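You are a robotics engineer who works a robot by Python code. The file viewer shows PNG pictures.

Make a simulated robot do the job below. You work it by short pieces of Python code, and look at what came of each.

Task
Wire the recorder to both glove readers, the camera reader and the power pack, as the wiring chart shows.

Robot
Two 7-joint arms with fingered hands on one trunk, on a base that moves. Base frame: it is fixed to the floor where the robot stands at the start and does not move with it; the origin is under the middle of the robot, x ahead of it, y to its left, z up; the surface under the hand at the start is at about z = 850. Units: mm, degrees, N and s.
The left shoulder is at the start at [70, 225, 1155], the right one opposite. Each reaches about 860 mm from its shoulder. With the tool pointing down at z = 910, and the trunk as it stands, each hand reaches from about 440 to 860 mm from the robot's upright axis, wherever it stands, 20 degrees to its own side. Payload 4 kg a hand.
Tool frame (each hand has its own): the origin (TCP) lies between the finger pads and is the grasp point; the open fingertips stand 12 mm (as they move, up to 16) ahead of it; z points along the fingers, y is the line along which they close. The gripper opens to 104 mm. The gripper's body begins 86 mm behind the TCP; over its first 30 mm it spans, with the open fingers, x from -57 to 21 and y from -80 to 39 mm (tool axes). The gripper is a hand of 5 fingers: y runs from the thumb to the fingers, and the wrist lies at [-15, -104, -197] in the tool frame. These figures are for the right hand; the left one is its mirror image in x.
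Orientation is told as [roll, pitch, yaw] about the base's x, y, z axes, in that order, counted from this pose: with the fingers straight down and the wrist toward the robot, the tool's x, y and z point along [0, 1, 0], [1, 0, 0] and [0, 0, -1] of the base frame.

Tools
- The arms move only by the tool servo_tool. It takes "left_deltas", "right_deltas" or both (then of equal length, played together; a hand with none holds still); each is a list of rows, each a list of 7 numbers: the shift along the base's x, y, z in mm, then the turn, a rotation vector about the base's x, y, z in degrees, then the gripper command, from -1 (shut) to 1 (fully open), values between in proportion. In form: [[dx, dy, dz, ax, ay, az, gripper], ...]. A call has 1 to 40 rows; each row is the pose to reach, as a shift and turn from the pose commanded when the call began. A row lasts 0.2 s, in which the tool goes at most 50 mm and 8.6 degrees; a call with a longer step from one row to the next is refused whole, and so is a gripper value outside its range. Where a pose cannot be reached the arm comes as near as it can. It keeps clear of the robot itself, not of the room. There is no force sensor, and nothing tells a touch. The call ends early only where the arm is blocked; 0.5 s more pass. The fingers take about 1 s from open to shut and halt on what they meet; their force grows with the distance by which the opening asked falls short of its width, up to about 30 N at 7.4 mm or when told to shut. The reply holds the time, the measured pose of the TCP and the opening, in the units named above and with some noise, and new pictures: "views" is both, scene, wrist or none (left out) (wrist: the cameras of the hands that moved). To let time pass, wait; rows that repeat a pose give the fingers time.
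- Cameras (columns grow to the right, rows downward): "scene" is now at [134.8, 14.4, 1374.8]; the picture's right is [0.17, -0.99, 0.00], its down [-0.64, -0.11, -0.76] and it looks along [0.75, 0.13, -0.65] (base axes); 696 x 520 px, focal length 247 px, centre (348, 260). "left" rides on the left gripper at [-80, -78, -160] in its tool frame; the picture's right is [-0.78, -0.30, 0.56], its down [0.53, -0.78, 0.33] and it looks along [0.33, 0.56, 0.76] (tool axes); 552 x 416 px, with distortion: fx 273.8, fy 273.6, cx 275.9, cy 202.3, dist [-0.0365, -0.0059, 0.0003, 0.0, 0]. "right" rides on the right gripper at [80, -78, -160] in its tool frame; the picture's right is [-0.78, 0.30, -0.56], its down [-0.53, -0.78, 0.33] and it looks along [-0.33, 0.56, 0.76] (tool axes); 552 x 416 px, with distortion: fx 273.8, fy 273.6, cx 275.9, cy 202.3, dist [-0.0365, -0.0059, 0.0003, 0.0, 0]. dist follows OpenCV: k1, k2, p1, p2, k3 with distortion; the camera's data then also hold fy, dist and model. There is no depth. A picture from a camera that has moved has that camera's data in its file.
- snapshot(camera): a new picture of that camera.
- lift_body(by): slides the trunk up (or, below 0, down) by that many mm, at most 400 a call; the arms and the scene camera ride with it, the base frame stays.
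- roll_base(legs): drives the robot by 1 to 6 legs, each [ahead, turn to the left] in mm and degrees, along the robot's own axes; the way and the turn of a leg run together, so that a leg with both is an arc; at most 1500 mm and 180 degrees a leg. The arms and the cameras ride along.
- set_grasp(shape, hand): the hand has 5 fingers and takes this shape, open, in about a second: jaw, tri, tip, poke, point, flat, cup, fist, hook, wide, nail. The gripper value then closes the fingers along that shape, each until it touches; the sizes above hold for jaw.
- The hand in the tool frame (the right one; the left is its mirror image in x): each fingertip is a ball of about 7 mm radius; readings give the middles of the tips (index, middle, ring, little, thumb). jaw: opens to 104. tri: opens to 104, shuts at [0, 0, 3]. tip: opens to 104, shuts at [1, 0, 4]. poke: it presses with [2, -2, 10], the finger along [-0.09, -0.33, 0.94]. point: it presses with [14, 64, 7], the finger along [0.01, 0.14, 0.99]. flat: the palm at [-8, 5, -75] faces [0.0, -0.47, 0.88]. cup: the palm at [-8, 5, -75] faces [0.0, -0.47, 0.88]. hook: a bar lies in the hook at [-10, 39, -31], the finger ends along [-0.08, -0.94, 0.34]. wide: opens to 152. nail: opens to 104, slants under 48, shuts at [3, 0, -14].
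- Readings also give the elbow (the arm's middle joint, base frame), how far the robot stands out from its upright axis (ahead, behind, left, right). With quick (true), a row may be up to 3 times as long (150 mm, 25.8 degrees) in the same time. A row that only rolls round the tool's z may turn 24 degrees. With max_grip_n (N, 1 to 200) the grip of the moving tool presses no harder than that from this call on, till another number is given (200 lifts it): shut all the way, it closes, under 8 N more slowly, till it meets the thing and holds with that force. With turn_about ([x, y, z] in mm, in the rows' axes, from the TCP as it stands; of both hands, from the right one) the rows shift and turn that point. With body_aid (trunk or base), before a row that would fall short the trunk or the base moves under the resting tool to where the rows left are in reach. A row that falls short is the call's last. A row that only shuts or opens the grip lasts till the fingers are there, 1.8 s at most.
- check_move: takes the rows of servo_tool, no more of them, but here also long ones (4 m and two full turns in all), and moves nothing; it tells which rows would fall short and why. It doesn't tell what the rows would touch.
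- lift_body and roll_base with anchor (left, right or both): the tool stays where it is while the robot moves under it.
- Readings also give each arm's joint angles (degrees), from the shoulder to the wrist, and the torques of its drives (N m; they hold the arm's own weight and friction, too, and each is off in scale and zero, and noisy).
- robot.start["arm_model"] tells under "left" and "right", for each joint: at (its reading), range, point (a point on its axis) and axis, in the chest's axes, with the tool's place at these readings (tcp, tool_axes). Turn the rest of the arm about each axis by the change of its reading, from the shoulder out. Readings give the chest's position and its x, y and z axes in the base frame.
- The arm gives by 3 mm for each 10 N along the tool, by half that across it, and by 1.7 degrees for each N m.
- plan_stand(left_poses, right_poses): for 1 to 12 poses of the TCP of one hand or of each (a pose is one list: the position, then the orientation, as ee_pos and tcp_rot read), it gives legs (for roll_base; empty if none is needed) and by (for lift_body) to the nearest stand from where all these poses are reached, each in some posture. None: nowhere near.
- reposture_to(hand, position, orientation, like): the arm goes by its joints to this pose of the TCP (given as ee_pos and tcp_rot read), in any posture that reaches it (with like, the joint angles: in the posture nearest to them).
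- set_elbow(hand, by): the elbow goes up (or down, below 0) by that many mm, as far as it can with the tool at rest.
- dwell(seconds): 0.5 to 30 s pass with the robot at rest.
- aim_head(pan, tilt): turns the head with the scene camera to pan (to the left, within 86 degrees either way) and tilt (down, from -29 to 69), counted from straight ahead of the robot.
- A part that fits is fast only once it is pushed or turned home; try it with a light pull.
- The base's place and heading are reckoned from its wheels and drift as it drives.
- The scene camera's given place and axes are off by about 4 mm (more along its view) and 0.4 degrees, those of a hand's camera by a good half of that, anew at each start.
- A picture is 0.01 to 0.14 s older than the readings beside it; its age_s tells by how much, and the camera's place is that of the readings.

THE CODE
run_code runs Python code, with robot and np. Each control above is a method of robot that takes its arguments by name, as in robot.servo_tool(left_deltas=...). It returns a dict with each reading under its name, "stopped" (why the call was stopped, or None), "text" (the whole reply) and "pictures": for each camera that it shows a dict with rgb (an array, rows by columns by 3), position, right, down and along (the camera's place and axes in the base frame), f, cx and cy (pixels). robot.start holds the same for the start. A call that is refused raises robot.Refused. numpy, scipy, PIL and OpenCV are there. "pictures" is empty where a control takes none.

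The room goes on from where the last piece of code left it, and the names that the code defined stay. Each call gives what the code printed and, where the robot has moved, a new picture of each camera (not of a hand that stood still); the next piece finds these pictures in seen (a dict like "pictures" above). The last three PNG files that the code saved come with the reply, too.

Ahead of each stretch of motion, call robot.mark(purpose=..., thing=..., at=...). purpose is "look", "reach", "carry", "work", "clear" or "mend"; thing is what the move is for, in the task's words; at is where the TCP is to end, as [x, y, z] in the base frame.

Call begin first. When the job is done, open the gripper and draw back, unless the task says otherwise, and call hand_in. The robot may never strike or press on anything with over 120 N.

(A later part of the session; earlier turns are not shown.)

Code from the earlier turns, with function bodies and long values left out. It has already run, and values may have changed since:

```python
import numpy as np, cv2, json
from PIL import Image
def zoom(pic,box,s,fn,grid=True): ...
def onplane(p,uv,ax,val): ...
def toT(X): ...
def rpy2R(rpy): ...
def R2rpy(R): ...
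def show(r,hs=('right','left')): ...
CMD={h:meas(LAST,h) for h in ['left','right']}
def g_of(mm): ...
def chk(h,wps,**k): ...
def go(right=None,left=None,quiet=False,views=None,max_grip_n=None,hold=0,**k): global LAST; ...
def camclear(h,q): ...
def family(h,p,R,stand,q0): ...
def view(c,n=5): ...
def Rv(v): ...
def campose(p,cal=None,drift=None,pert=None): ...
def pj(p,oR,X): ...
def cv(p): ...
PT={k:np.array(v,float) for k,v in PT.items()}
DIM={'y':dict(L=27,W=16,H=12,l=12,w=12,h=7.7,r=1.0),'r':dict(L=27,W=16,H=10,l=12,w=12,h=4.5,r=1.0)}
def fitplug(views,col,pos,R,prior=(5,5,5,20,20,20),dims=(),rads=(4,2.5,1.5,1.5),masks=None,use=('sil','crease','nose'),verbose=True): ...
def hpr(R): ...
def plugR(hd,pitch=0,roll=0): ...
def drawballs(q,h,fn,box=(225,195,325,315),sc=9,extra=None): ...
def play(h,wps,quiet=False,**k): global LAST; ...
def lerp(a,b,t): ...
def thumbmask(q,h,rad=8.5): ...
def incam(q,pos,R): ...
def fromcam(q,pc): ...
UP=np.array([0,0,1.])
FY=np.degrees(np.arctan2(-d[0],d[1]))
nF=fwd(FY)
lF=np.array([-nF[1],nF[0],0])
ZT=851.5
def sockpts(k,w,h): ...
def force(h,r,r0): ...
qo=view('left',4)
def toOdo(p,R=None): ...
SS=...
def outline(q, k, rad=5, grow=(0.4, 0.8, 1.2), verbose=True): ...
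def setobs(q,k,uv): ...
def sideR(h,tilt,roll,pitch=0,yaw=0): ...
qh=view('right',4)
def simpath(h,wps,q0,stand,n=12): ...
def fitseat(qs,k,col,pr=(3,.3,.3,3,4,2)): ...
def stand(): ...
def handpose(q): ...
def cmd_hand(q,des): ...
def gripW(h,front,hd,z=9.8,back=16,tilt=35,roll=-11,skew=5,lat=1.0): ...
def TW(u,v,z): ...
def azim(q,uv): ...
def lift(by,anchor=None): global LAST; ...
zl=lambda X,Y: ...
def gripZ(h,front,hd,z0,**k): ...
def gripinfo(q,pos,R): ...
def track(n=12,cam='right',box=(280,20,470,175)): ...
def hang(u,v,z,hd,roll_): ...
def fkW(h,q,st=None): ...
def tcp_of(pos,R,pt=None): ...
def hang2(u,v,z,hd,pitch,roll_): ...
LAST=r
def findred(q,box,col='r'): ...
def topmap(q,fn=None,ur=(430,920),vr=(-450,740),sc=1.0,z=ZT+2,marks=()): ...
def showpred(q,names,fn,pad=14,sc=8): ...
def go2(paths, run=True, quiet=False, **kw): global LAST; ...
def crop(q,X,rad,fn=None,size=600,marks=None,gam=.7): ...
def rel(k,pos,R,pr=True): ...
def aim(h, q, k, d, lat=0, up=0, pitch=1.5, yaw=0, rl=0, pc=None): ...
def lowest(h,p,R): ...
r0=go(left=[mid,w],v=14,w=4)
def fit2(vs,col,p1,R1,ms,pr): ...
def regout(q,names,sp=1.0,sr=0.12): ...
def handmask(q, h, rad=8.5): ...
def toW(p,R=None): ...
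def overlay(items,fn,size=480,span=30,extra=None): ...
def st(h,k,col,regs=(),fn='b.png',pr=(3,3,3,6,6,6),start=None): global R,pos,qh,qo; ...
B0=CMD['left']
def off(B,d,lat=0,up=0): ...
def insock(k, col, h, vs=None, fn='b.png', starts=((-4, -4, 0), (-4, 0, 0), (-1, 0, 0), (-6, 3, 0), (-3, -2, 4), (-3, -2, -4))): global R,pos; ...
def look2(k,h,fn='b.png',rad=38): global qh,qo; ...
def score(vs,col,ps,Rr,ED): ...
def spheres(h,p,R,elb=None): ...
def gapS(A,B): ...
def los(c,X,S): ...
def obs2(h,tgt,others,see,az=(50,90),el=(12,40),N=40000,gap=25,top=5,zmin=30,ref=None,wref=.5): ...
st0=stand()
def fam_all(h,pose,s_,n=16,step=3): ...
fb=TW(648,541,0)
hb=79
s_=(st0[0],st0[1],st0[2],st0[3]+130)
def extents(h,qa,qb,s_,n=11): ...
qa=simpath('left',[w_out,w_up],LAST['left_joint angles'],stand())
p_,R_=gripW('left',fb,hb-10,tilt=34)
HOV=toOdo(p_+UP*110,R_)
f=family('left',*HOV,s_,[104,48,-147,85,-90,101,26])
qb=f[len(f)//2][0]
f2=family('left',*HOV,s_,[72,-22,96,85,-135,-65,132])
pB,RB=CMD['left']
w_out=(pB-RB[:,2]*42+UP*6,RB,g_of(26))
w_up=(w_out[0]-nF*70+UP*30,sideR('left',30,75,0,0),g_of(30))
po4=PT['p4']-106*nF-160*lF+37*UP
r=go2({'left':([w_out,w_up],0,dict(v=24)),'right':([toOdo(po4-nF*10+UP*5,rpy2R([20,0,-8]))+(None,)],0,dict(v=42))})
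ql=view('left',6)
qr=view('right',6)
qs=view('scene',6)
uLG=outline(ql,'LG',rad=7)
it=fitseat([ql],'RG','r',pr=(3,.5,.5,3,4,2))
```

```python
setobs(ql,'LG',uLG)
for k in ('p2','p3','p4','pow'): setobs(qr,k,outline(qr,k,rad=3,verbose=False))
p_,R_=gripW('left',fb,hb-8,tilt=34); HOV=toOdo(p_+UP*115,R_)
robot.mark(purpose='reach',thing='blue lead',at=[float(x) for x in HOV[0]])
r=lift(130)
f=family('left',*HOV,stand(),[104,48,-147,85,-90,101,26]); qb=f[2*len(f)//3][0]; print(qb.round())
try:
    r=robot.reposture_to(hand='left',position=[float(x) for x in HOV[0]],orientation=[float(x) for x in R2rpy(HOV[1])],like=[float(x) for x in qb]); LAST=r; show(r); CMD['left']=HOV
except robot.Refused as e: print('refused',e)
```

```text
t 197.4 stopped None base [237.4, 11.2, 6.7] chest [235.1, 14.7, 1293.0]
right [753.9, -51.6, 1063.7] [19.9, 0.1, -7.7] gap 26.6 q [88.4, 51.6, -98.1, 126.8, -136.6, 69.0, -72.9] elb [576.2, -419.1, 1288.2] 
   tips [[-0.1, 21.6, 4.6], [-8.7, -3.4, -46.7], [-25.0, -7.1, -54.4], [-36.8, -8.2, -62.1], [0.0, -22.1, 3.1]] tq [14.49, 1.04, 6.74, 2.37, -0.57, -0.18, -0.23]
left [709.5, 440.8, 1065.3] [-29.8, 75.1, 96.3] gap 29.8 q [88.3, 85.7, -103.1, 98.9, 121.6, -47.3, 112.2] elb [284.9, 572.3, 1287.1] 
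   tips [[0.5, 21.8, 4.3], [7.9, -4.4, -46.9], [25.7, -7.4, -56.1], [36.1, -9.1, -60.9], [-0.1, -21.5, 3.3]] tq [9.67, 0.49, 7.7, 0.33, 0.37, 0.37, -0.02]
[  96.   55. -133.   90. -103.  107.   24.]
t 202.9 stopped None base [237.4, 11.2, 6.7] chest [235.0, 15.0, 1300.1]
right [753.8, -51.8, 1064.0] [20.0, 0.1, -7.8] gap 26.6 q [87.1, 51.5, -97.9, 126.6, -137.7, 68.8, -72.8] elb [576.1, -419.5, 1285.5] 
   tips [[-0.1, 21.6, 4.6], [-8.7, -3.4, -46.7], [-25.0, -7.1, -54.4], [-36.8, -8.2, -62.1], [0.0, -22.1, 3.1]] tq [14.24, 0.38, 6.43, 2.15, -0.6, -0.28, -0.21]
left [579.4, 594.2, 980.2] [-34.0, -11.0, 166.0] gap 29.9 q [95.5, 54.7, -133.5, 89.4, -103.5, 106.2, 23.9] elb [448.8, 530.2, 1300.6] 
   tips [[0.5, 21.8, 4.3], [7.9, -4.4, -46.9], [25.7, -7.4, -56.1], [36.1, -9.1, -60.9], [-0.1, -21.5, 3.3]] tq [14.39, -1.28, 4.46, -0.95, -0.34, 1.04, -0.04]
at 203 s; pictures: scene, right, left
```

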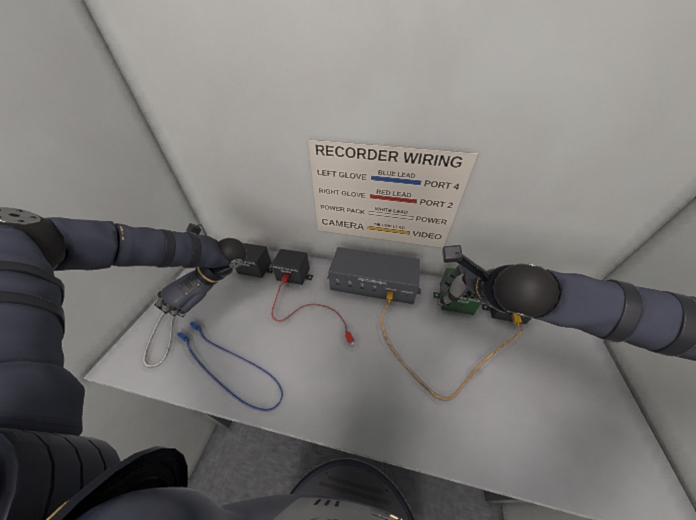

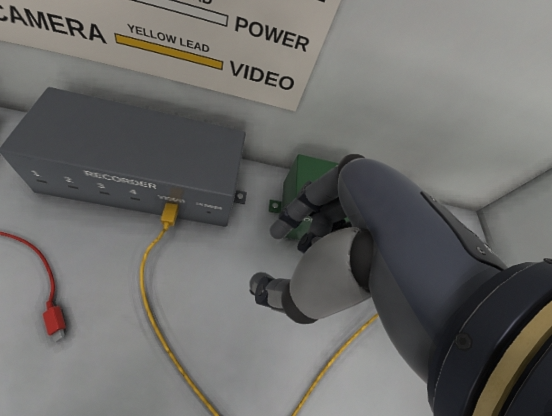

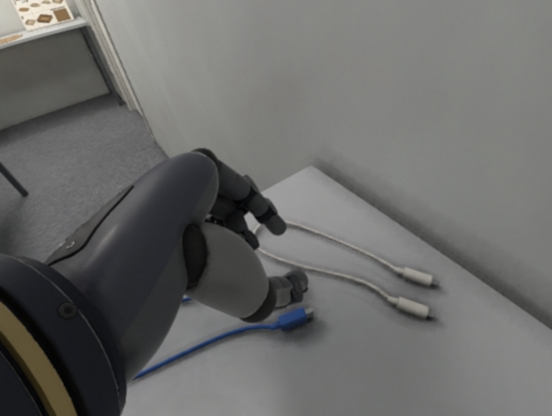

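```python
ql=view('left',6); qs=view('scene',6); QL_W=ql
a=onplane(cv(ql),(305,316),2,ZT+8.25); b=onplane(cv(ql),(281,322),2,ZT+8.25); hd=np.degrees(np.arctan2(*(a-b)[1::-1])); print(toT(a).round(1),hd)
def fitlying(vs,col,front,hd,rolls=(90,),masks=None,zs=1.0,fn='b.png',show_=None):
    res=[]
    for rl in rolls:
        d=DIM[col]; z=ZT+d['H']/2*abs(np.cos(np.radians(rl)))+d['W']/2*abs(np.sin(np.radians(rl)))
        f_=onplane(cv(vs[0]),pj(vs[0],campose(vs[0]),front)[0],2,z)
        ps,Rr,ED=fitplug(vs,col,f_,plugR(hd,0,rl),prior=(4,4,zs,5,2,6),verbose=False,rads=(3,2,1.5,1.5),masks=masks); res.append((score(vs,col,ps,Rr,ED),ps,Rr,ED)); print(rl,round(res[-1][0]),toT(ps).round(1),hpr(Rr).round(1))
    _,ps,Rr,ED=max(res,key=lambda x:x[0]); overlay([(v,col,ps,Rr,e) for v,e in zip(vs,ED)]+[(v,col,ps,Rr) for v in (show_ or [])],fn,size=550,span=30); return ps,Rr
pb,Rb=fitlying([ql],'b',a,hd,rolls=(70,80,90,100,110),show_=[qs])
zoom(ql,(370,250,460,335),9,'a.png')
```

```text
[645.  536.8 859.8] 71.56291453980131
70 88 [644.3 536.8 862.6] [77.7 -1.4 90.3]
80 89 [644.3 536.7 862.8] [77.8 -1.2 90.4]
90 88 [644.5 536.6 863.3] [77.7 -1.5 90.5]
100 89 [644.5 536.6 863.3] [77.8 -1.3 90.5]
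110 39 [649.9 532.4 874.5] [ 66.2   5.4 106.7]
at 203 s; pictures: b.png, a.png
```

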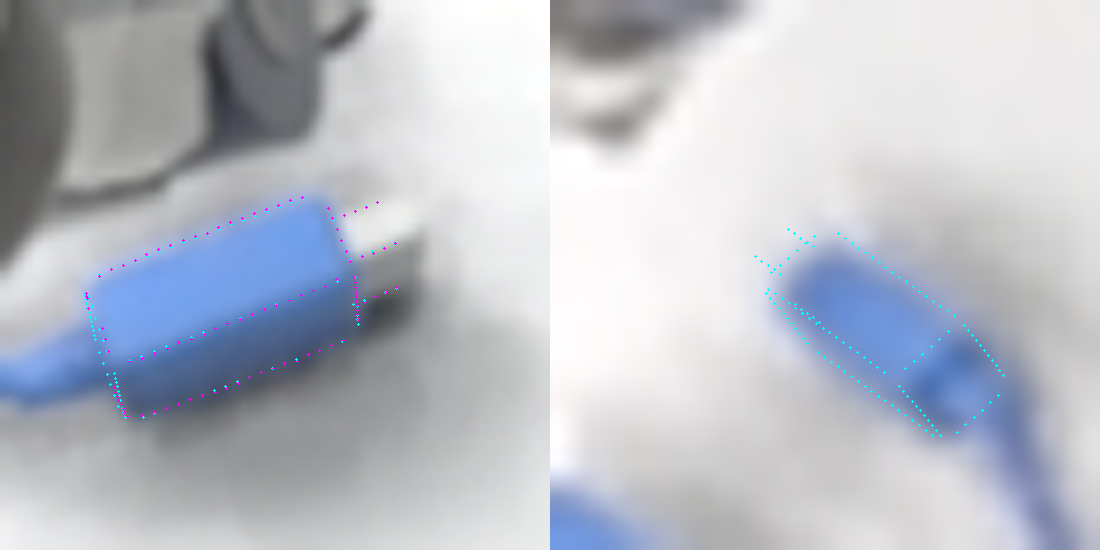

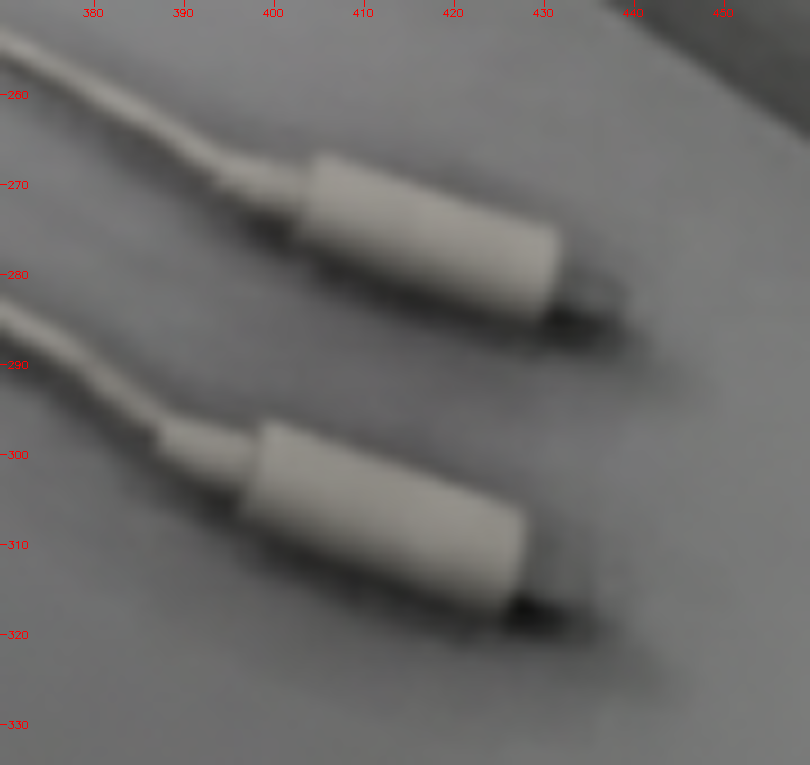

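```python
pb=onplane(cv(ql),pj(ql,campose(ql),pb)[0],2,ZT+8.25); hdb=hpr(Rb)[0]
G=gripW('left',pb,hdb,z=8.6,back=15.5,tilt=34,roll=-6.5,skew=2,lat=0)
w=cmd_hand(ql,(G[0]+UP*3,G[1]))+(g_of(26),)
tp=np.array([[0,21,4.4],[0,-21,3.2]]); print('balls above table',((tp@G[1].T+G[0])[:,2]-ZT).round(1),w[0].round(1),toOdo(G[0]).round(1))
mid=(w[0]+UP*35,w[1],g_of(26))
chk('left',[mid,w],v=25)
robot.mark(purpose='reach',thing='blue plug',at=[float(x) for x in w[0]])
r=go(left=[mid,w],v=25)
ql=view('left',5)
ps,Rr=fitlying([ql],'b',pb,hdb,masks=[thumbmask(ql,'left')]); gripinfo(ql,ps,Rr); gripinfo(ql,pb,Rb); drawballs(ql,'left','a.png')
```

```text
balls above table [10.2  6.4] [579.  591.3 865.1] [577.9 590.2 863. ]
7 rows: every row is in reach
left fingertips at the last pose, as now bent (base frame): [[558.0, 597.0, 864.0], [581.0, 557.0, 899.0], [580.0, 538.0, 896.0], [580.0, 526.0, 895.0], [601.0, 589.0, 860.0]]
left t 204.7 pos [579.1 591.2 864.9] err [ 0.1 -0.1 -0.2] [0.17 0.21 0.05] gap 24.7 q [  78   49 -128   76 -104   94   29] elb [ 472  506 1235]
90 54 [644.1 537.1 859.9] [78.2 -0.8 89.2]
hand [579.9 584.3 866.1] index, thumb in the plug frame [[-15.2, 6.6, -21.7], [-15.9, 1.7, 19.5]]
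hand [579.9 584.3 866.1] index, thumb in the plug frame [[-15.5, 6.3, -20.9], [-16.0, 2.5, 20.4]]
at 205 s; pictures: scene, left, b.png, a.png
```

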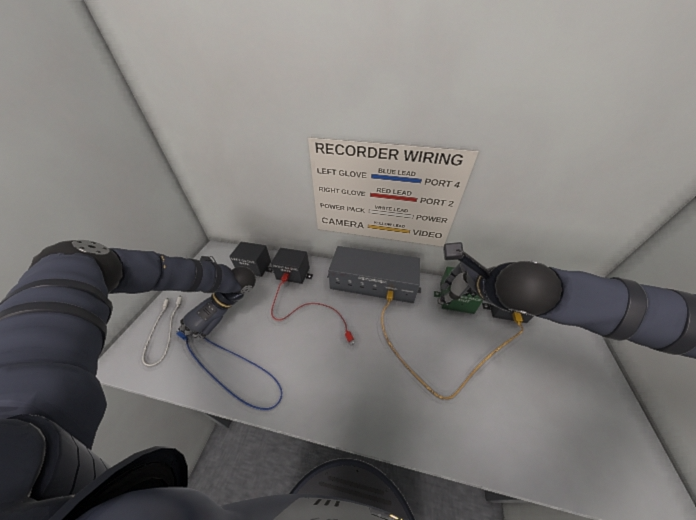

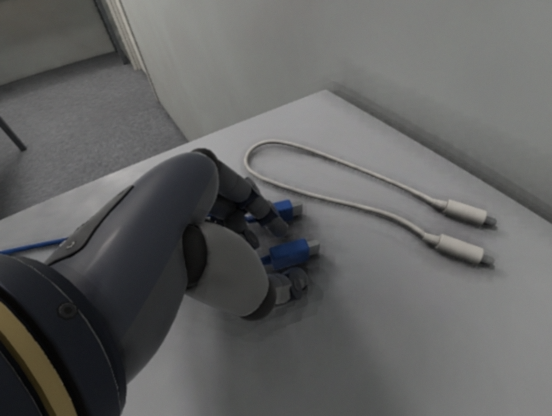

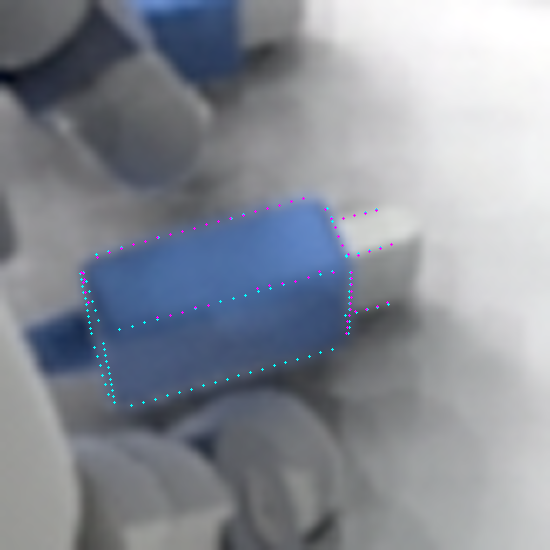

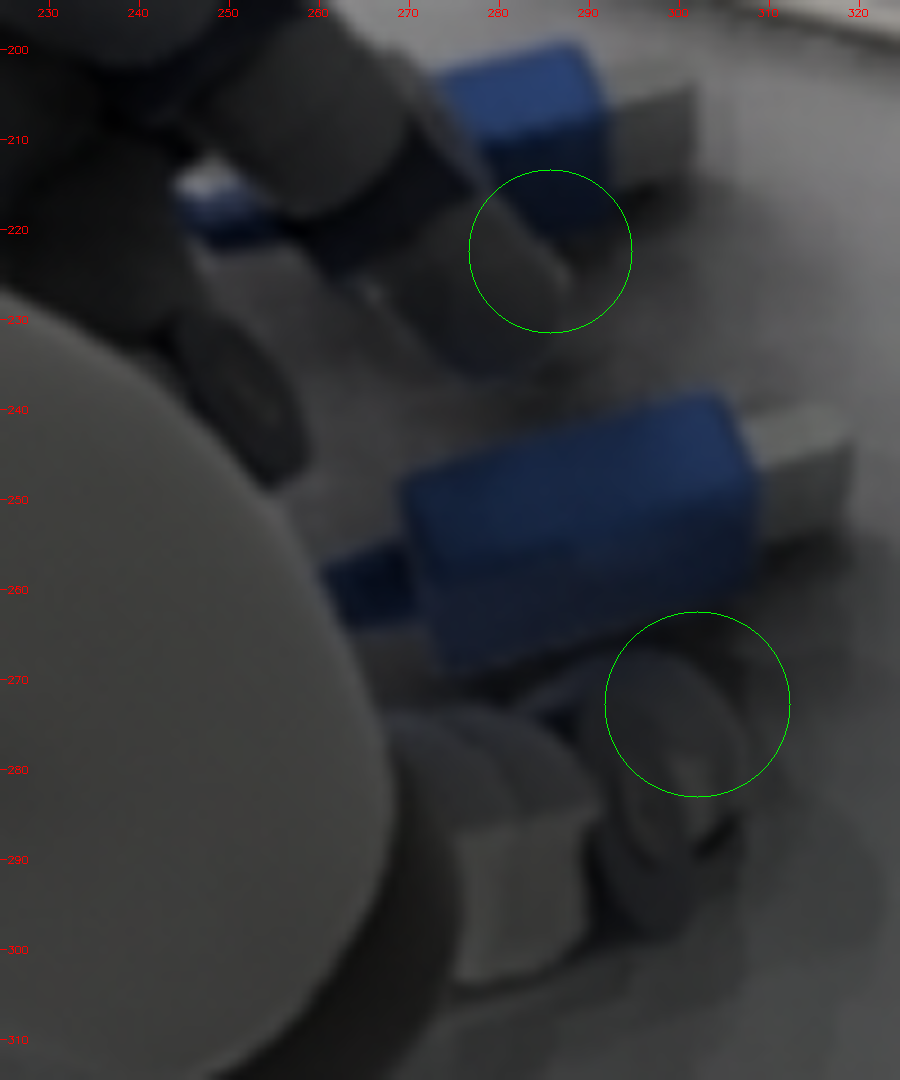

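```python
p0,Rc=CMD['left']; side=Rr[:,2]*[1,1,0]
p1=p0-UP*3.2+side*1.3
r=play('left',[(p1,Rc,g_of(20)),(p1-UP*1.3,Rc,g_of(12)),(p1-UP*1.3,Rc,-1)],max_grip_n=25)
q_=view('left',4); ps,Rr=fitlying([q_],'b',ps,hdb,masks=[thumbmask(q_,'left')],zs=.5); gripinfo(q_,ps,Rr); HELD=incam(q_,ps,Rr); QB=q_
hp=handpose(q_); ptool=(hp[1].T@(ps-hp[0]),hp[1].T@Rr); print(ptool)
```

```text
left t 206.2 pos [581.  591.2 861.7] err [0.7 0.2 1.1] [0.26 0.09 0.04] gap 10.5 q [  77   48 -128   74 -104   94   28] elb [ 477  502 1230] tips [-2.3, 8.9, 3.2] [-2.2, -10.3, 2.5] tq [13.16, 1.49, 3.33, -1.1, 0.01, 0.7, -0.15]
90 18 [645.2 539.4 859.7] [89.5 -6.7 88.1]
hand [583.2 585.3 862. ] index, thumb in the plug frame [[-13.1, 3.8, -10.0], [-16.9, 2.0, 8.7]]
(array([-14.043,   0.984,  12.443]), array([[-0.864, -0.454, -0.216],
       [ 0.178,  0.125, -0.976],
       [ 0.471, -0.882, -0.028]]))
at 206 s; pictures: scene, left, b.png
```

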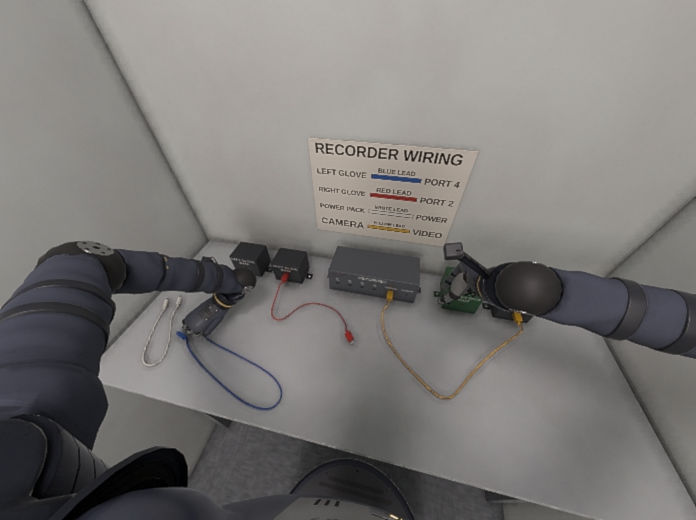

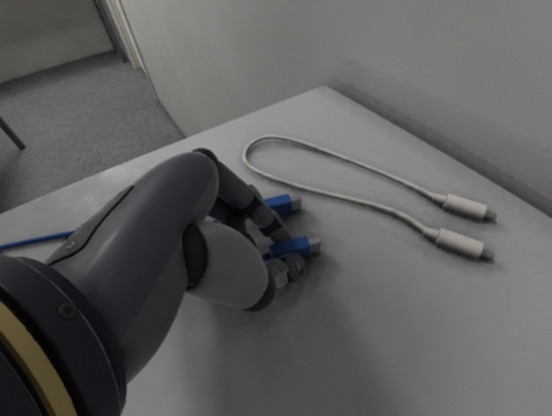

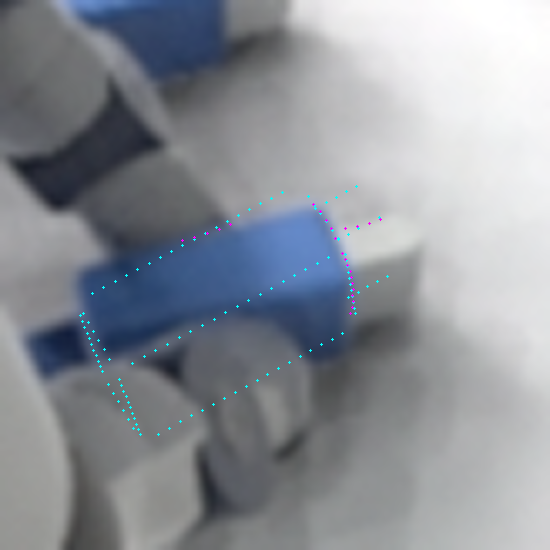

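```python
def multi(vs,col,p0,R0,masks,prior=(2,2,1,4,3,3),n=14,sp=1.0,sr=2.5,fn='b.png',seed=0):
    rg=np.random.default_rng(seed); res=[]
    for i in range(n):
        k=0 if i==0 else 1
        ps,Rr,ED=fitplug(vs,col,p0+k*rg.normal(0,sp,3)*np.array(prior[:3])/max(prior[:3]),R0@Rv(k*rg.normal(0,sr,3)),prior=prior,masks=masks,rads=(2.5,1.5,1.5),verbose=False); res.append((score(vs,col,ps,Rr,ED),ps,Rr,ED))
    res.sort(key=lambda x:-x[0]); _,ps,Rr,ED=res[0]
    for r_ in res[:3]: print(round(r_[0]),toT(r_[1]).round(1),hpr(r_[2]).round(1))
    if fn: overlay([(v,col,ps,Rr,e) for v,e in zip(vs,ED)],fn,size=600,span=30)
    return ps,Rr
ps,Rr=multi([q_],'b',TW(644.1,537.1,859.8),plugR(78.2,0,89.5),[thumbmask(q_,'left')],prior=(2,2,.5,3,3,3))
gripinfo(q_,ps,Rr); HELD=incam(q_,ps,Rr); ptool=(hp[1].T@(ps-hp[0]),hp[1].T@Rr); print(ptool)
def plugW(u,v,z,hd,pitch,roll_): return toOdo(*tcp_of(TW(u,v,z),plugR(hd,pitch,roll_)))+(None,)
WL=[plugW(646,530,905,76,-3,88),plugW(655,470,1010,62,-10,75),plugW(665,350,1100,38,-12,50),plugW(670,200,1130,10,-10,28),plugW(690,60,1080,-8,-5,15),plugW(745,12,985,0,0,8),toOdo(*tcp_of(PT['p4']-nF*62+UP*24,plugR(FY,4,2)))+(None,)]
simpath('left',WL,LAST['left_joint angles'],stand()); chk('left',WL,v=30,w=7);
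```

```text
36 [648.2 538.  859.6] [77.4 -0.8 90.4]
35 [648.3 538.  859.9] [77.4 -1.3 90.3]
35 [648.3 538.1 859.9] [76.8 -2.3 90.5]
hand [583.2 585.3 862. ] index, thumb in the plug frame [[-14.9, 2.1, -10.4], [-14.5, 0.6, 8.8]]
(array([-13.792,  -2.239,  11.965]), array([[-0.836, -0.549, -0.024],
       [-0.041,  0.106, -0.994],
       [ 0.548, -0.829, -0.111]]))
  q [  84.   53. -128.   86. -107.   98.   33.] err 0.0 elbow [ 509.  472. 1261.] v range 455.0 472.0 cam 91
  q [  99.   64. -128.  118. -121.  106.   42.] err 0.1 elbow [ 459.  507. 1308.] v range 477.0 507.0 cam 78
  q [ 108.   78. -118.  144. -129.   96.   31.] err 10.3 elbow [ 386.  535. 1313.] v range 510.0 535.0 cam 94
  q [  82.   82.  -83.  144. -114.   65.    3.] err 23.8 elbow [ 362.  541. 1288.] v range 536.0 541.0 cam 107
  q [  72.   62.  -86.  136. -120.   52.    3.] err 0.2 elbow [ 465.  499. 1243.] v range 499.0 539.0 cam 107
  q [  61.   47.  -88.  118. -131.   44.   14.] err 0.2 elbow [ 511.  445. 1178.] v range 445.0 495.0 cam 107
  q [  56.   42.  -90.  100. -125.   31.    9.] err 0.2 elbow [ 516.  424. 1152.] v range 424.0 444.0 cam 107
30 rows: left hand would fall short: row 12, 13, 14, 15, 16, 17, 18, 19, 20, 21, 22, 23 (row 12: joint 4 at its end (1 is at the shoulder); short by 25.0 mm and 7.0 degrees; another posture of the arm reaches the last pose; with body_aid the robot looks for a place from which the rows are in reach)
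left fingertips at the last pose, as now bent (base frame): [[772.0, 114.0, 907.0], [730.0, 149.0, 930.0], [713.0, 145.0, 934.0], [701.0, 142.0, 937.0], [774.0, 112.0, 926.0]]
at 206 s; pictures: scene, b.png
```

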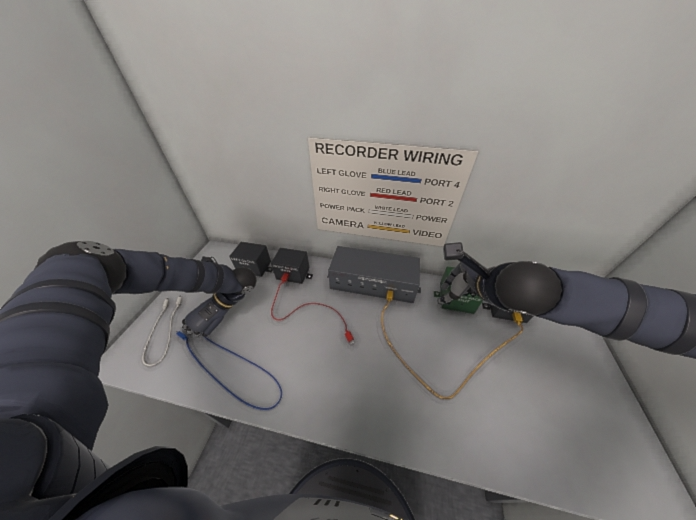

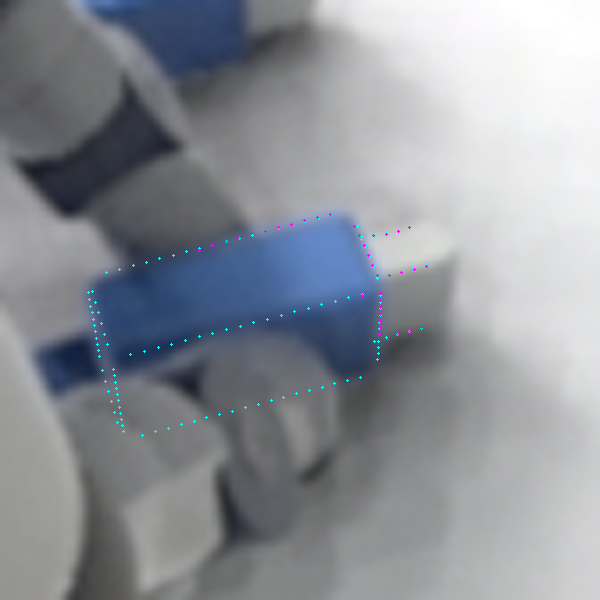

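```python
WL=[plugW(650,532,900,74,-2,88),plugW(668,505,965,48,-8,66),plugW(690,440,1015,14,-8,38),plugW(700,320,1055,-12,-6,18),plugW(685,170,1065,-22,-4,12),plugW(680,50,1030,-14,0,10),plugW(735,5,970,2,2,6),toOdo(*tcp_of(PT['p4']-nF*62+UP*24,plugR(FY,4,2)))+(None,)]
simpath('left',WL,LAST['left_joint angles'],stand())
WR=[toOdo(po4,rpy2R([20,0,-8]))+(None,)]
simpath('right',WR,LAST['right_joint angles'],stand())
P={'left':(WL,0,dict(v=30,w=7)),'right':(WR,22,dict(v=24))}
go2(P,run=False)
for w in WL[-4:]: print(gapS(spheres('left',*w[:2]),spheres('right',*WR[0][:2])).round(),gapS(spheres('left',*w[:2]),spheres('right',*CMD['right'])).round())
ins=toOdo(*tcp_of(PT['p4'],plugR(FY,0,0))); print(lowest('left',*ins)); 
for q,e in family('left',*ins,stand(),[56,42,-90,100,-125,31,9]): print(q.round(),toT(e).round())
```

```text
q [  84.   53. -129.   86. -108.   97.   31.] err 0.0 elbow [ 509.  472. 1260.] v range 455.0 472.0 cam 93
  q [  98.   78. -133.  119. -140.   85.   27.] err 0.0 elbow [ 383.  536. 1293.] v range 480.0 536.0 cam 101
  q [ 104.  105. -124.  121. -119.   46.  -32.] err 0.0 elbow [ 236.  538. 1266.] v range 538.0 546.0 cam 107
  q [ 107.   94. -123.  112.  -69.   47.  -76.] err 0.0 elbow [ 296.  546. 1282.] v range 538.0 546.0 cam 107
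  q [ 105.   78. -124.  122.  -69.   39.  -63.] err 0.0 elbow [ 384.  536. 1306.] v range 536.0 546.0 cam 107
  q [  98.   56. -125.  129. -112.   27.    0.] err 0.0 elbow [ 499.  481. 1312.] v range 481.0 534.0 cam 107
  q [  76.   44. -110.  118. -140.   34.   34.] err 0.2 elbow [ 543.  433. 1228.] v range 433.0 477.0 cam 107
  q [  74.   39. -113.  100. -132.   20.   30.] err 0.2 elbow [ 555.  414. 1213.] v range 414.0 432.0 cam 107
  q [  72.   47. -104.  116. -158.   59.  -65.] err 0.0 elbow [ 536. -460. 1215.] v range -477.0 -460.0 cam 107
35 rows {'left': 35, 'right': 8} every row is in reach
left fingertips at the last pose, as now bent (base frame): [[772.0, 114.0, 907.0], [730.0, 149.0, 930.0], [713.0, 145.0, 934.0], [701.0, 142.0, 937.0], [774.0, 112.0, 926.0]]
right fingertips at the last pose, as now bent (base frame): [[781.0, -52.0, 926.0], [754.0, -74.0, 971.0], [747.0, -91.0, 973.0], [744.0, -105.0, 975.0], [739.0, -46.0, 927.0]]
244.0 286.0
132.0 178.0
122.0 138.0
144.0 190.0
[[7.0, 5.0, 21.0], [7.0, 4.0, 20.0], [6.0, 4.0, 20.0], [6.0, 4.0, 19.0]]
[  16.   -4.   -3.   83. -145.   71.  -58.] [415. 193. 984.]
[  18.    6.  -14.   83. -138.   65.  -49.] [422. 244. 987.]
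[  17.  -13.    8.   83. -154.   76.  -67.] [416. 143. 992.]
[  21.   14.  -26.   83. -131.   58.  -41.] [ 435.  291. 1000.]
[  19.  -22.   20.   83. -162.   80.  -76.] [ 423.   98. 1009.]
[  26.   22.  -39.   83. -125.   50.  -34.] [ 453.  330. 1023.]
[  33.   28.  -52.   83. -119.   42.  -27.] [ 475.  360. 1051.]
[  41.   32.  -66.   83. -115.   34.  -21.] [ 498.  380. 1083.]
[  50.   35.  -80.   83. -112.   27.  -15.] [ 520.  390. 1116.]
[  59.   35.  -94.   83. -110.   19.   -7.] [ 542.  392. 1149.]
[  68.   34. -108.   83. -110.   12.    2.] [ 563.  386. 1181.]
[  73.   32. -116.   83. -117.    8.   14.] [ 576.  378. 1201.]
[  76.   31. -121.   83. -128.    5.   28.] [ 583.  372. 1213.]
[  77.   30. -124.   83. -141.    4.   43.] [ 587.  368. 1219.]
[  78.   29. -125.   83. -154.    3.   57.] [ 589.  365. 1224.]
[  79.   29. -126.   83. -164.    3.   68.] [ 591.  364. 1226.]
at 206 s; pictures: scene
```

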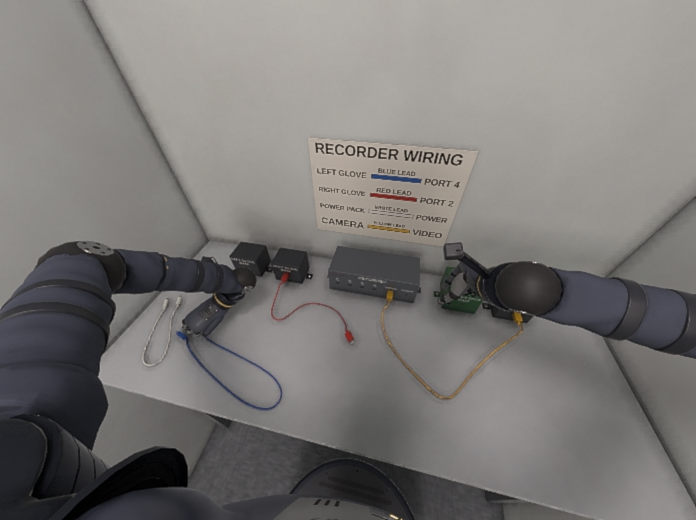

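```python
robot.mark(purpose='carry',thing='blue plug to port 4',at=[float(x) for x in WL[-1][0]])
r=go2(P)
```

```text
left t 213.6 pos [769.5 115.3 916.7] err [-0.4  1.4  0.6] [ 0.05 -0.27  0.  ] gap 11.4 q [  70   40 -108  100 -130   22   24] elb [ 546.  419. 1200.]
right t 213.6 pos [759.6 -50.4 929.6] err [-1.2  0.1  0.6] [0.01 0.1  0.08] gap 26.6 q [  72   47 -105  116 -158   59  -65] elb [ 535. -459. 1219.]
at 214 s; pictures: scene, right, left
```

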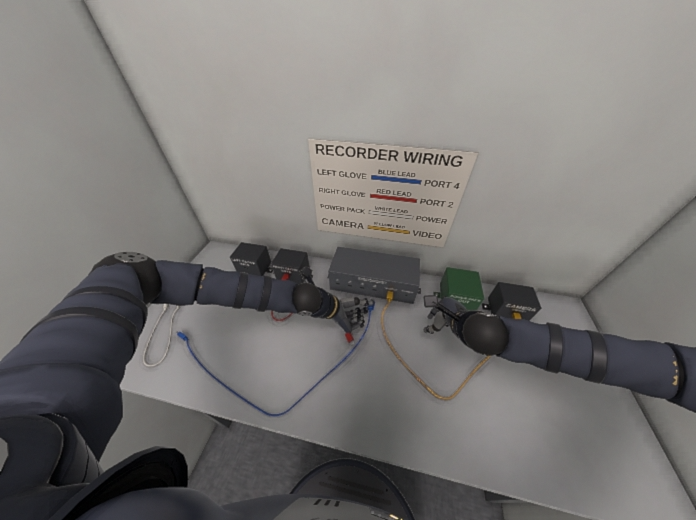

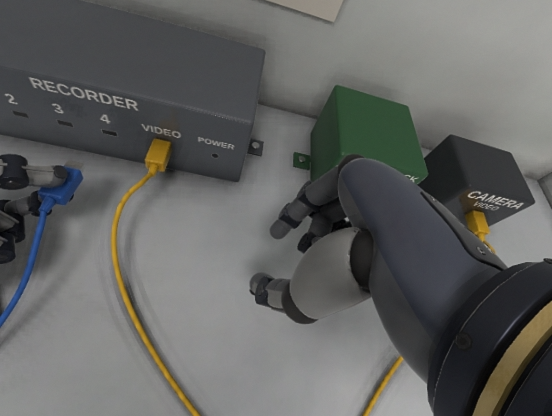

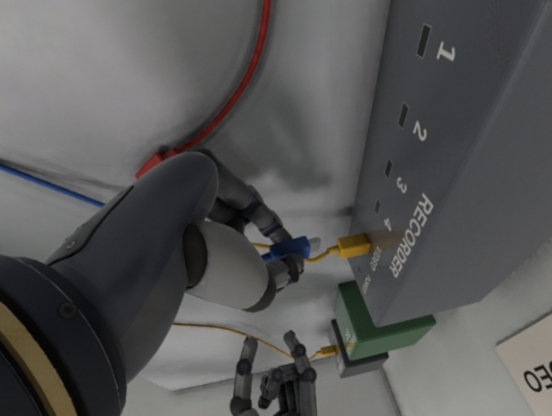

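```python
ql=view('left',6); qr=view('right',6); qs=view('scene',3); QL_P4=ql; QR_P4=qr
regout(qr,['p2','p3','p4','pow'])
regout(ql,['p1','p2','p3','p4'])
for k in ['p1','p2','p3','p4']: outline(ql,k,rad=2)
p1_,R1_=fromcam(ql,HELD); rel('p4',p1_,R1_)
pos,R=multi([ql,qr],'b',p1_,R1_,[thumbmask(ql,'left'),handmask(qr,'left')],prior=(3,3,3,5,6,6),n=8); rel('p4',pos,R); gripinfo(ql,pos,R)
topmap(qs,'a.png');
```

```text
p2 pred [ 19.   112.86] shift [0.95 0.85] score 10.1 g 0.8
p3 pred [ 63.39 122.11] shift [1.2  0.85] score 12.0 g 0.8
p4 pred [107.84 131.56] shift [1.2  0.85] score 16.6 g 0.4
pow pred [213.09 154.37] shift [1.45 0.9 ] score 16.4 g 0.4
pert [ 0.74  1.59 -0.4   0.01 -0.02  0.  ]
p1 pred [425.25  43.45] shift [-2.4 -2.6] score 24.4 g 0.8
p2 pred [404.63 117.37] shift [-2.   -2.05] score 16.7 g 0.4
p3 pred [389.63 169.32] shift [-1.7 -1.2] score 12.7 g 0.4
p4 pred [378.29 207.8 ] shift [-1.35 -1.3 ] score 7.8 g 0.8
pert [ 1.3  -0.9   0.56  0.   -0.04 -0.05]
p1 pred [422.85  40.85] shift [0.05 0.05] score 24.3 g 0.8
p2 pred [402.65 115.43] shift [-0.  -0.1] score 16.6 g 0.4
p3 pred [387.96 167.8 ] shift [-0.05  0.35] score 12.6 g 0.4
p4 pred [376.87 206.55] shift [ 0.1 -0.1] score 7.8 g 0.8
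front [-62.85   0.98  23.83] tip [-54.37   0.98  23.28] yaw/pitch/roll [-0.   3.7  2.1]
82 [795.6  22.7 914.6] [4.3 5.3 2.1]
80 [795.6  22.7 914.6] [4.3 5.2 1.9]
79 [795.7  22.7 914.4] [5.  7.3 1.7]
front [-62.95  -0.94  22.56] tip [-54.48  -1.15  21.77] yaw/pitch/roll [-1.4  5.3  2.1]
hand [770.4 108.4 915.9] index, thumb in the plug frame [[-15.8, 3.3, -9.5], [-15.3, 1.9, 10.3]]
at 214 s; pictures: b.png, a.png
```

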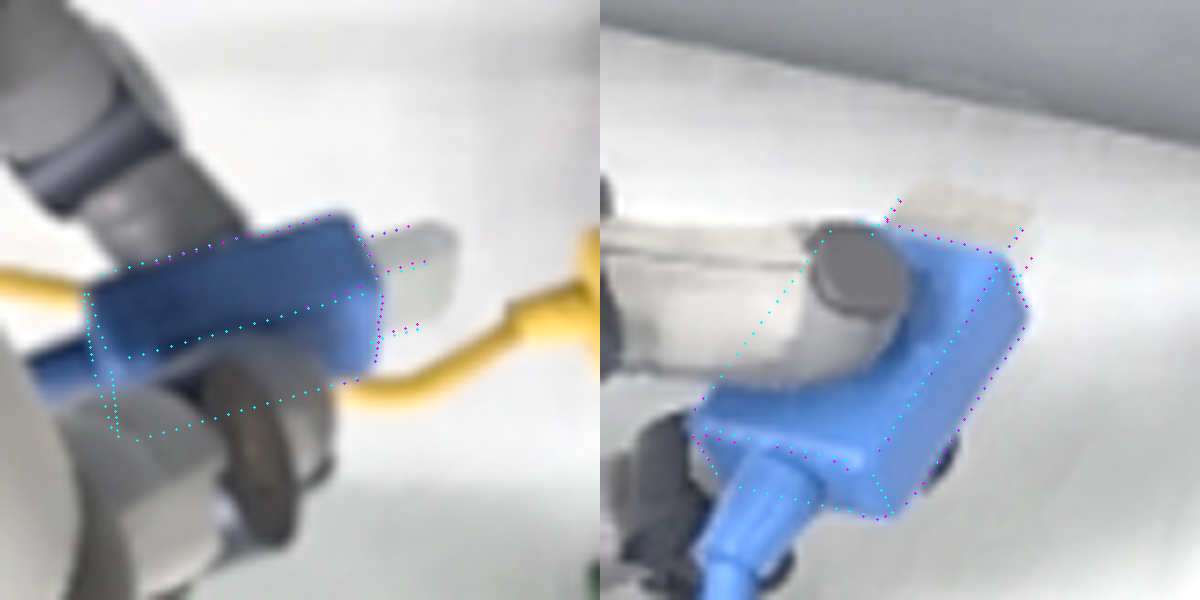

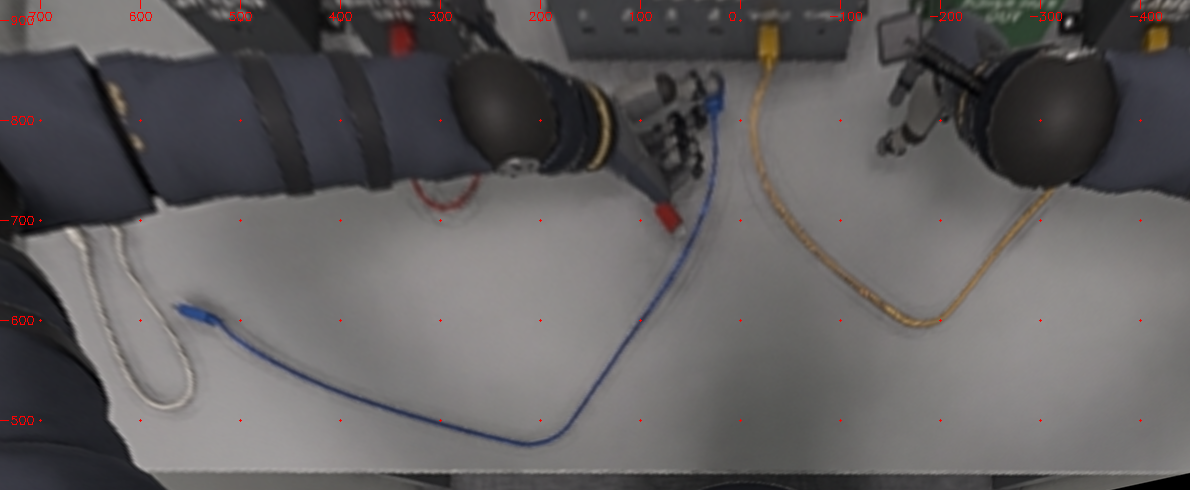

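```python
HELD=incam(ql,pos,R)
w=aim('left',ql,'p4',-4,pitch=3,rl=0.5)
robot.mark(purpose='carry',thing='blue plug to port 4',at=[float(x) for x in w[0]])
mid=lerp(CMD['left'],w,0.6); mid=(mid[0]+UP*1,lerp(CMD['left'],w,0.8)[1],None)
r0=go(left=[mid,w],v=14,w=4)
def st(h,k,col,regs=(),hregs=(),fn='b.png',pr=(3,3,3,4,5,5),n=6):
    global pos,R,qh,qo
    qh=view(h,4); qo=view('left' if h=='right' else 'right',4); vs=[qh,qo]; ms=[thumbmask(qh,h),handmask(qo,h)]
    if regs: regout(qo,regs)
    if hregs: regout(qh,hregs)
    p1,R1=fromcam(qh,HELD); print('rigid:',end=' '); rel(k,p1,R1)
    pos,R=multi(vs,col,p1,R1,ms,prior=pr,n=n,fn=None); print('seen:',end=' '); o=rel(k,pos,R)
    overlay([(v,col,pos,R) for v in vs],fn,size=600,span=30,extra=sockpts(k,*SS.get(k,(6.3,6.3)))); return o
st('left','p4','b',regs=['p2','pow']);
```

```text
left t 215.4 pos [820.5 119.5 893.6] err [ 0.6 -0.1  0.4] [-0.05 -0.06 -0.08] gap 11.6 q [  72   33 -114   86 -125   11   22] elb [ 527  442 1201]
p2 pred [ 18.73 112.63] shift [1.5 1.3] score 10.3 g 0.8
pow pred [212.94 154.16] shift [1.55 1.2 ] score 17.1 g 0.4
pert [ 0.62  1.6   0.05  0.04 -0.03  0.01]
rigid: front [-11.95  -0.19  -1.32] tip [-3.47 -0.18 -1.8 ] yaw/pitch/roll [0.  3.3 0.4]
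61 [848.9  23.6 890.7] [4.9 2.1 1. ]
60 [846.5  23.3 890.5] [ 6.6  7.1 -0.2]
59 [846.6  23.4 890.5] [ 6.8  7.  -0.2]
seen: front [-9.59  0.26 -1.32] tip [-1.09  0.14 -1.63] yaw/pitch/roll [-0.9  2.1  1. ]
at 215 s; pictures: scene, left, b.png
```

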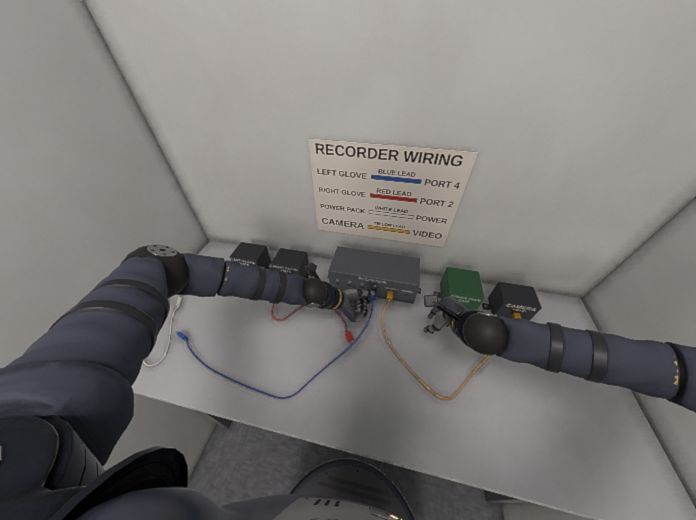

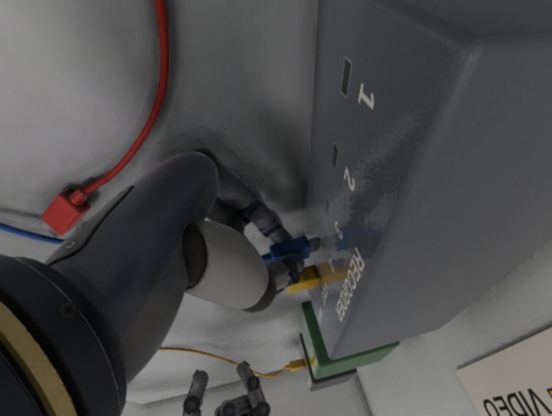

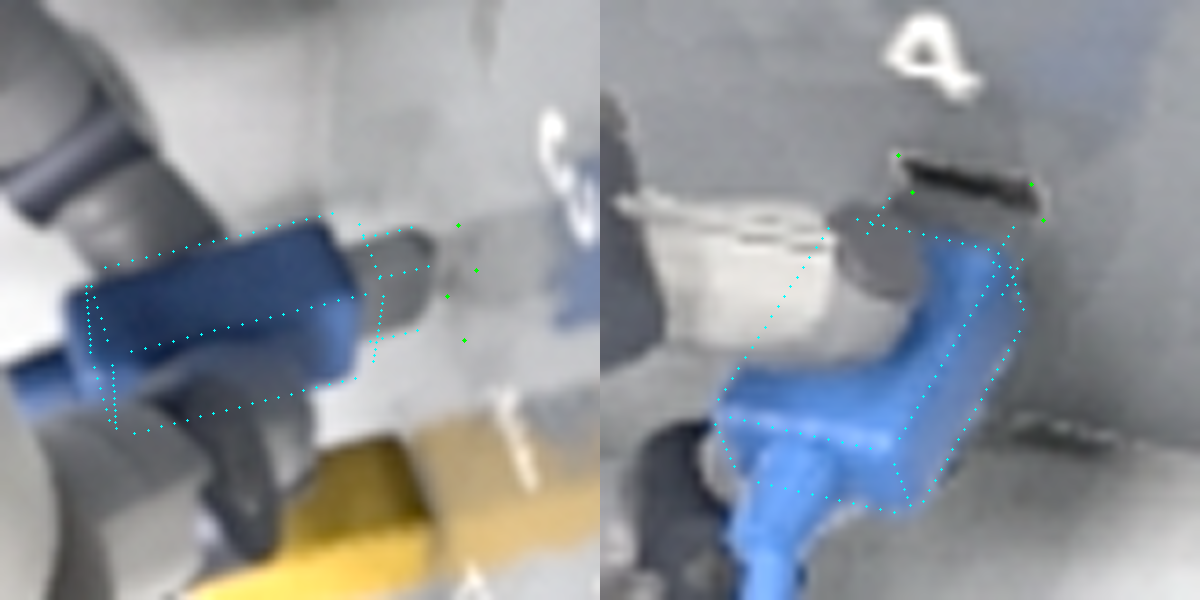

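```python
regout(qh,['p1','p2'])
for k in ('p1','p2'): outline(qh,k,rad=2)
p1,R1=fromcam(qh,HELD); print('rigid:',end=' '); rel('p4',p1,R1)
vs=[qh,qo]; ms=[thumbmask(qh,'left'),handmask(qo,'left')]
pos,R=multi(vs,'b',p1,R1,ms,prior=(3,3,3,4,5,5),n=8); rel('p4',pos,R)
```

```text
p1 pred [349.21  79.8 ] shift [-3.5  -2.05] score 20.6 g 0.4
p2 pred [337.18 158.2 ] shift [-2.9 -1.8] score 10.7 g 0.4
pert [ 1.06 -0.35  1.05 -0.04 -0.03  0.05]
p1 pred [345.67  77.75] shift [-0.35  0.1 ] score 21.6 g 0.8
p2 pred [334.33 156.42] shift [-0.05 -0.1 ] score 10.5 g 0.4
rigid: front [-10.74  -0.69  -0.11] tip [-2.26 -0.67 -0.59] yaw/pitch/roll [0.1 3.3 0.3]
70 [847.6  23.  891.8] [7.5 7.4 0.5]
70 [847.6  23.1 891.8] [7.6 7.5 0.4]
70 [847.6  23.  891.8] [7.2 7.1 0.9]
front [-10.93  -0.33  -0.22] tip [-2.51 -0.07 -1.32] yaw/pitch/roll [1.7 7.4 0.5]
at 215 s; pictures: b.png
```

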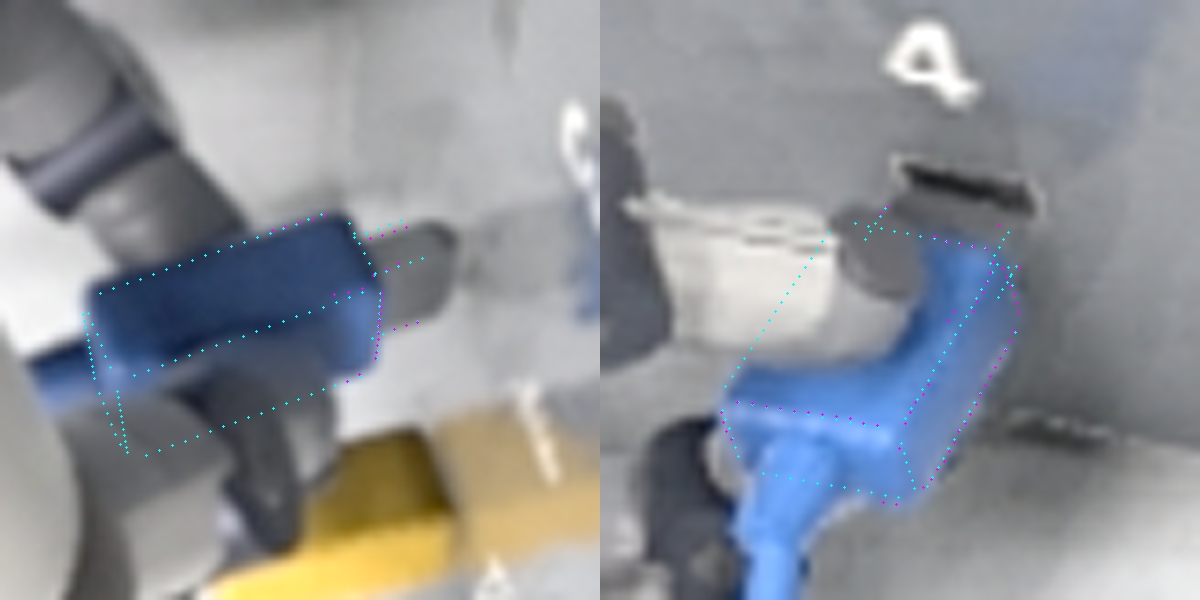

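```python
HELD=incam(qh,pos,R); B=CMD['left']
robot.mark(purpose='work',thing='blue plug into port 4',at=[float(x) for x in off(B,12)[0]])
r=play('left',[off(B,0.3,0,1.2),off(B,3,0,1.2),off(B,6.5,-.1,0.8)]); print(force('left',r,r0))
st('left','p4','b',regs=['p2','pow'],hregs=['p1','p2']);
```

```text
left t 216.4 pos [826.2 121.3 894.4] err [-0.2  1.2  0.4] [ 0.08 -0.06  0.01] gap 11.3 q [  74   33 -116   85 -122   10   21] elb [ 533  439 1205] tips [-2.0, 9.1, 2.9] [-1.7, -11.1, 2.5] tq [18.23, 0.75, 7.35, -0.6, -0.11, -0.63, 0.04]
[ 3.8 -0.1 -0.7]
p2 pred [ 19.42 112.92] shift [0.8  0.75] score 8.1 g 0.8
pow pred [213.45 154.5 ] shift [1.15 0.7 ] score 15.9 g 0.4
pert [ 0.57  1.22 -0.31  0.03 -0.02 -0.01]
p1 pred [339.78  87.83] shift [-2.25 -2.  ] score 5.8 g 0.8
p2 pred [329.82 164.74] shift [-3.5 -3.5] score 4.3 g 0.4
pert [-0.85  0.78  3.59 -0.11 -0.    0.31]
rigid: front [-7.79  3.08  0.74] tip [ 0.62  3.37 -0.4 ] yaw/pitch/roll [2.  7.7 0.6]
50 [850.3  25.6 893.7] [4.2 2.1 8.9]
45 [851.   26.8 891.5] [ 8.9 10.7 10.2]
45 [851.1  26.8 891.3] [ 8.8 11.  10.8]
seen: front [-8.19  2.24  1.66] tip [0.3  2.02 1.35] yaw/pitch/roll [-1.5  2.1  8.9]
at 217 s; pictures: scene, left, b.png
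```

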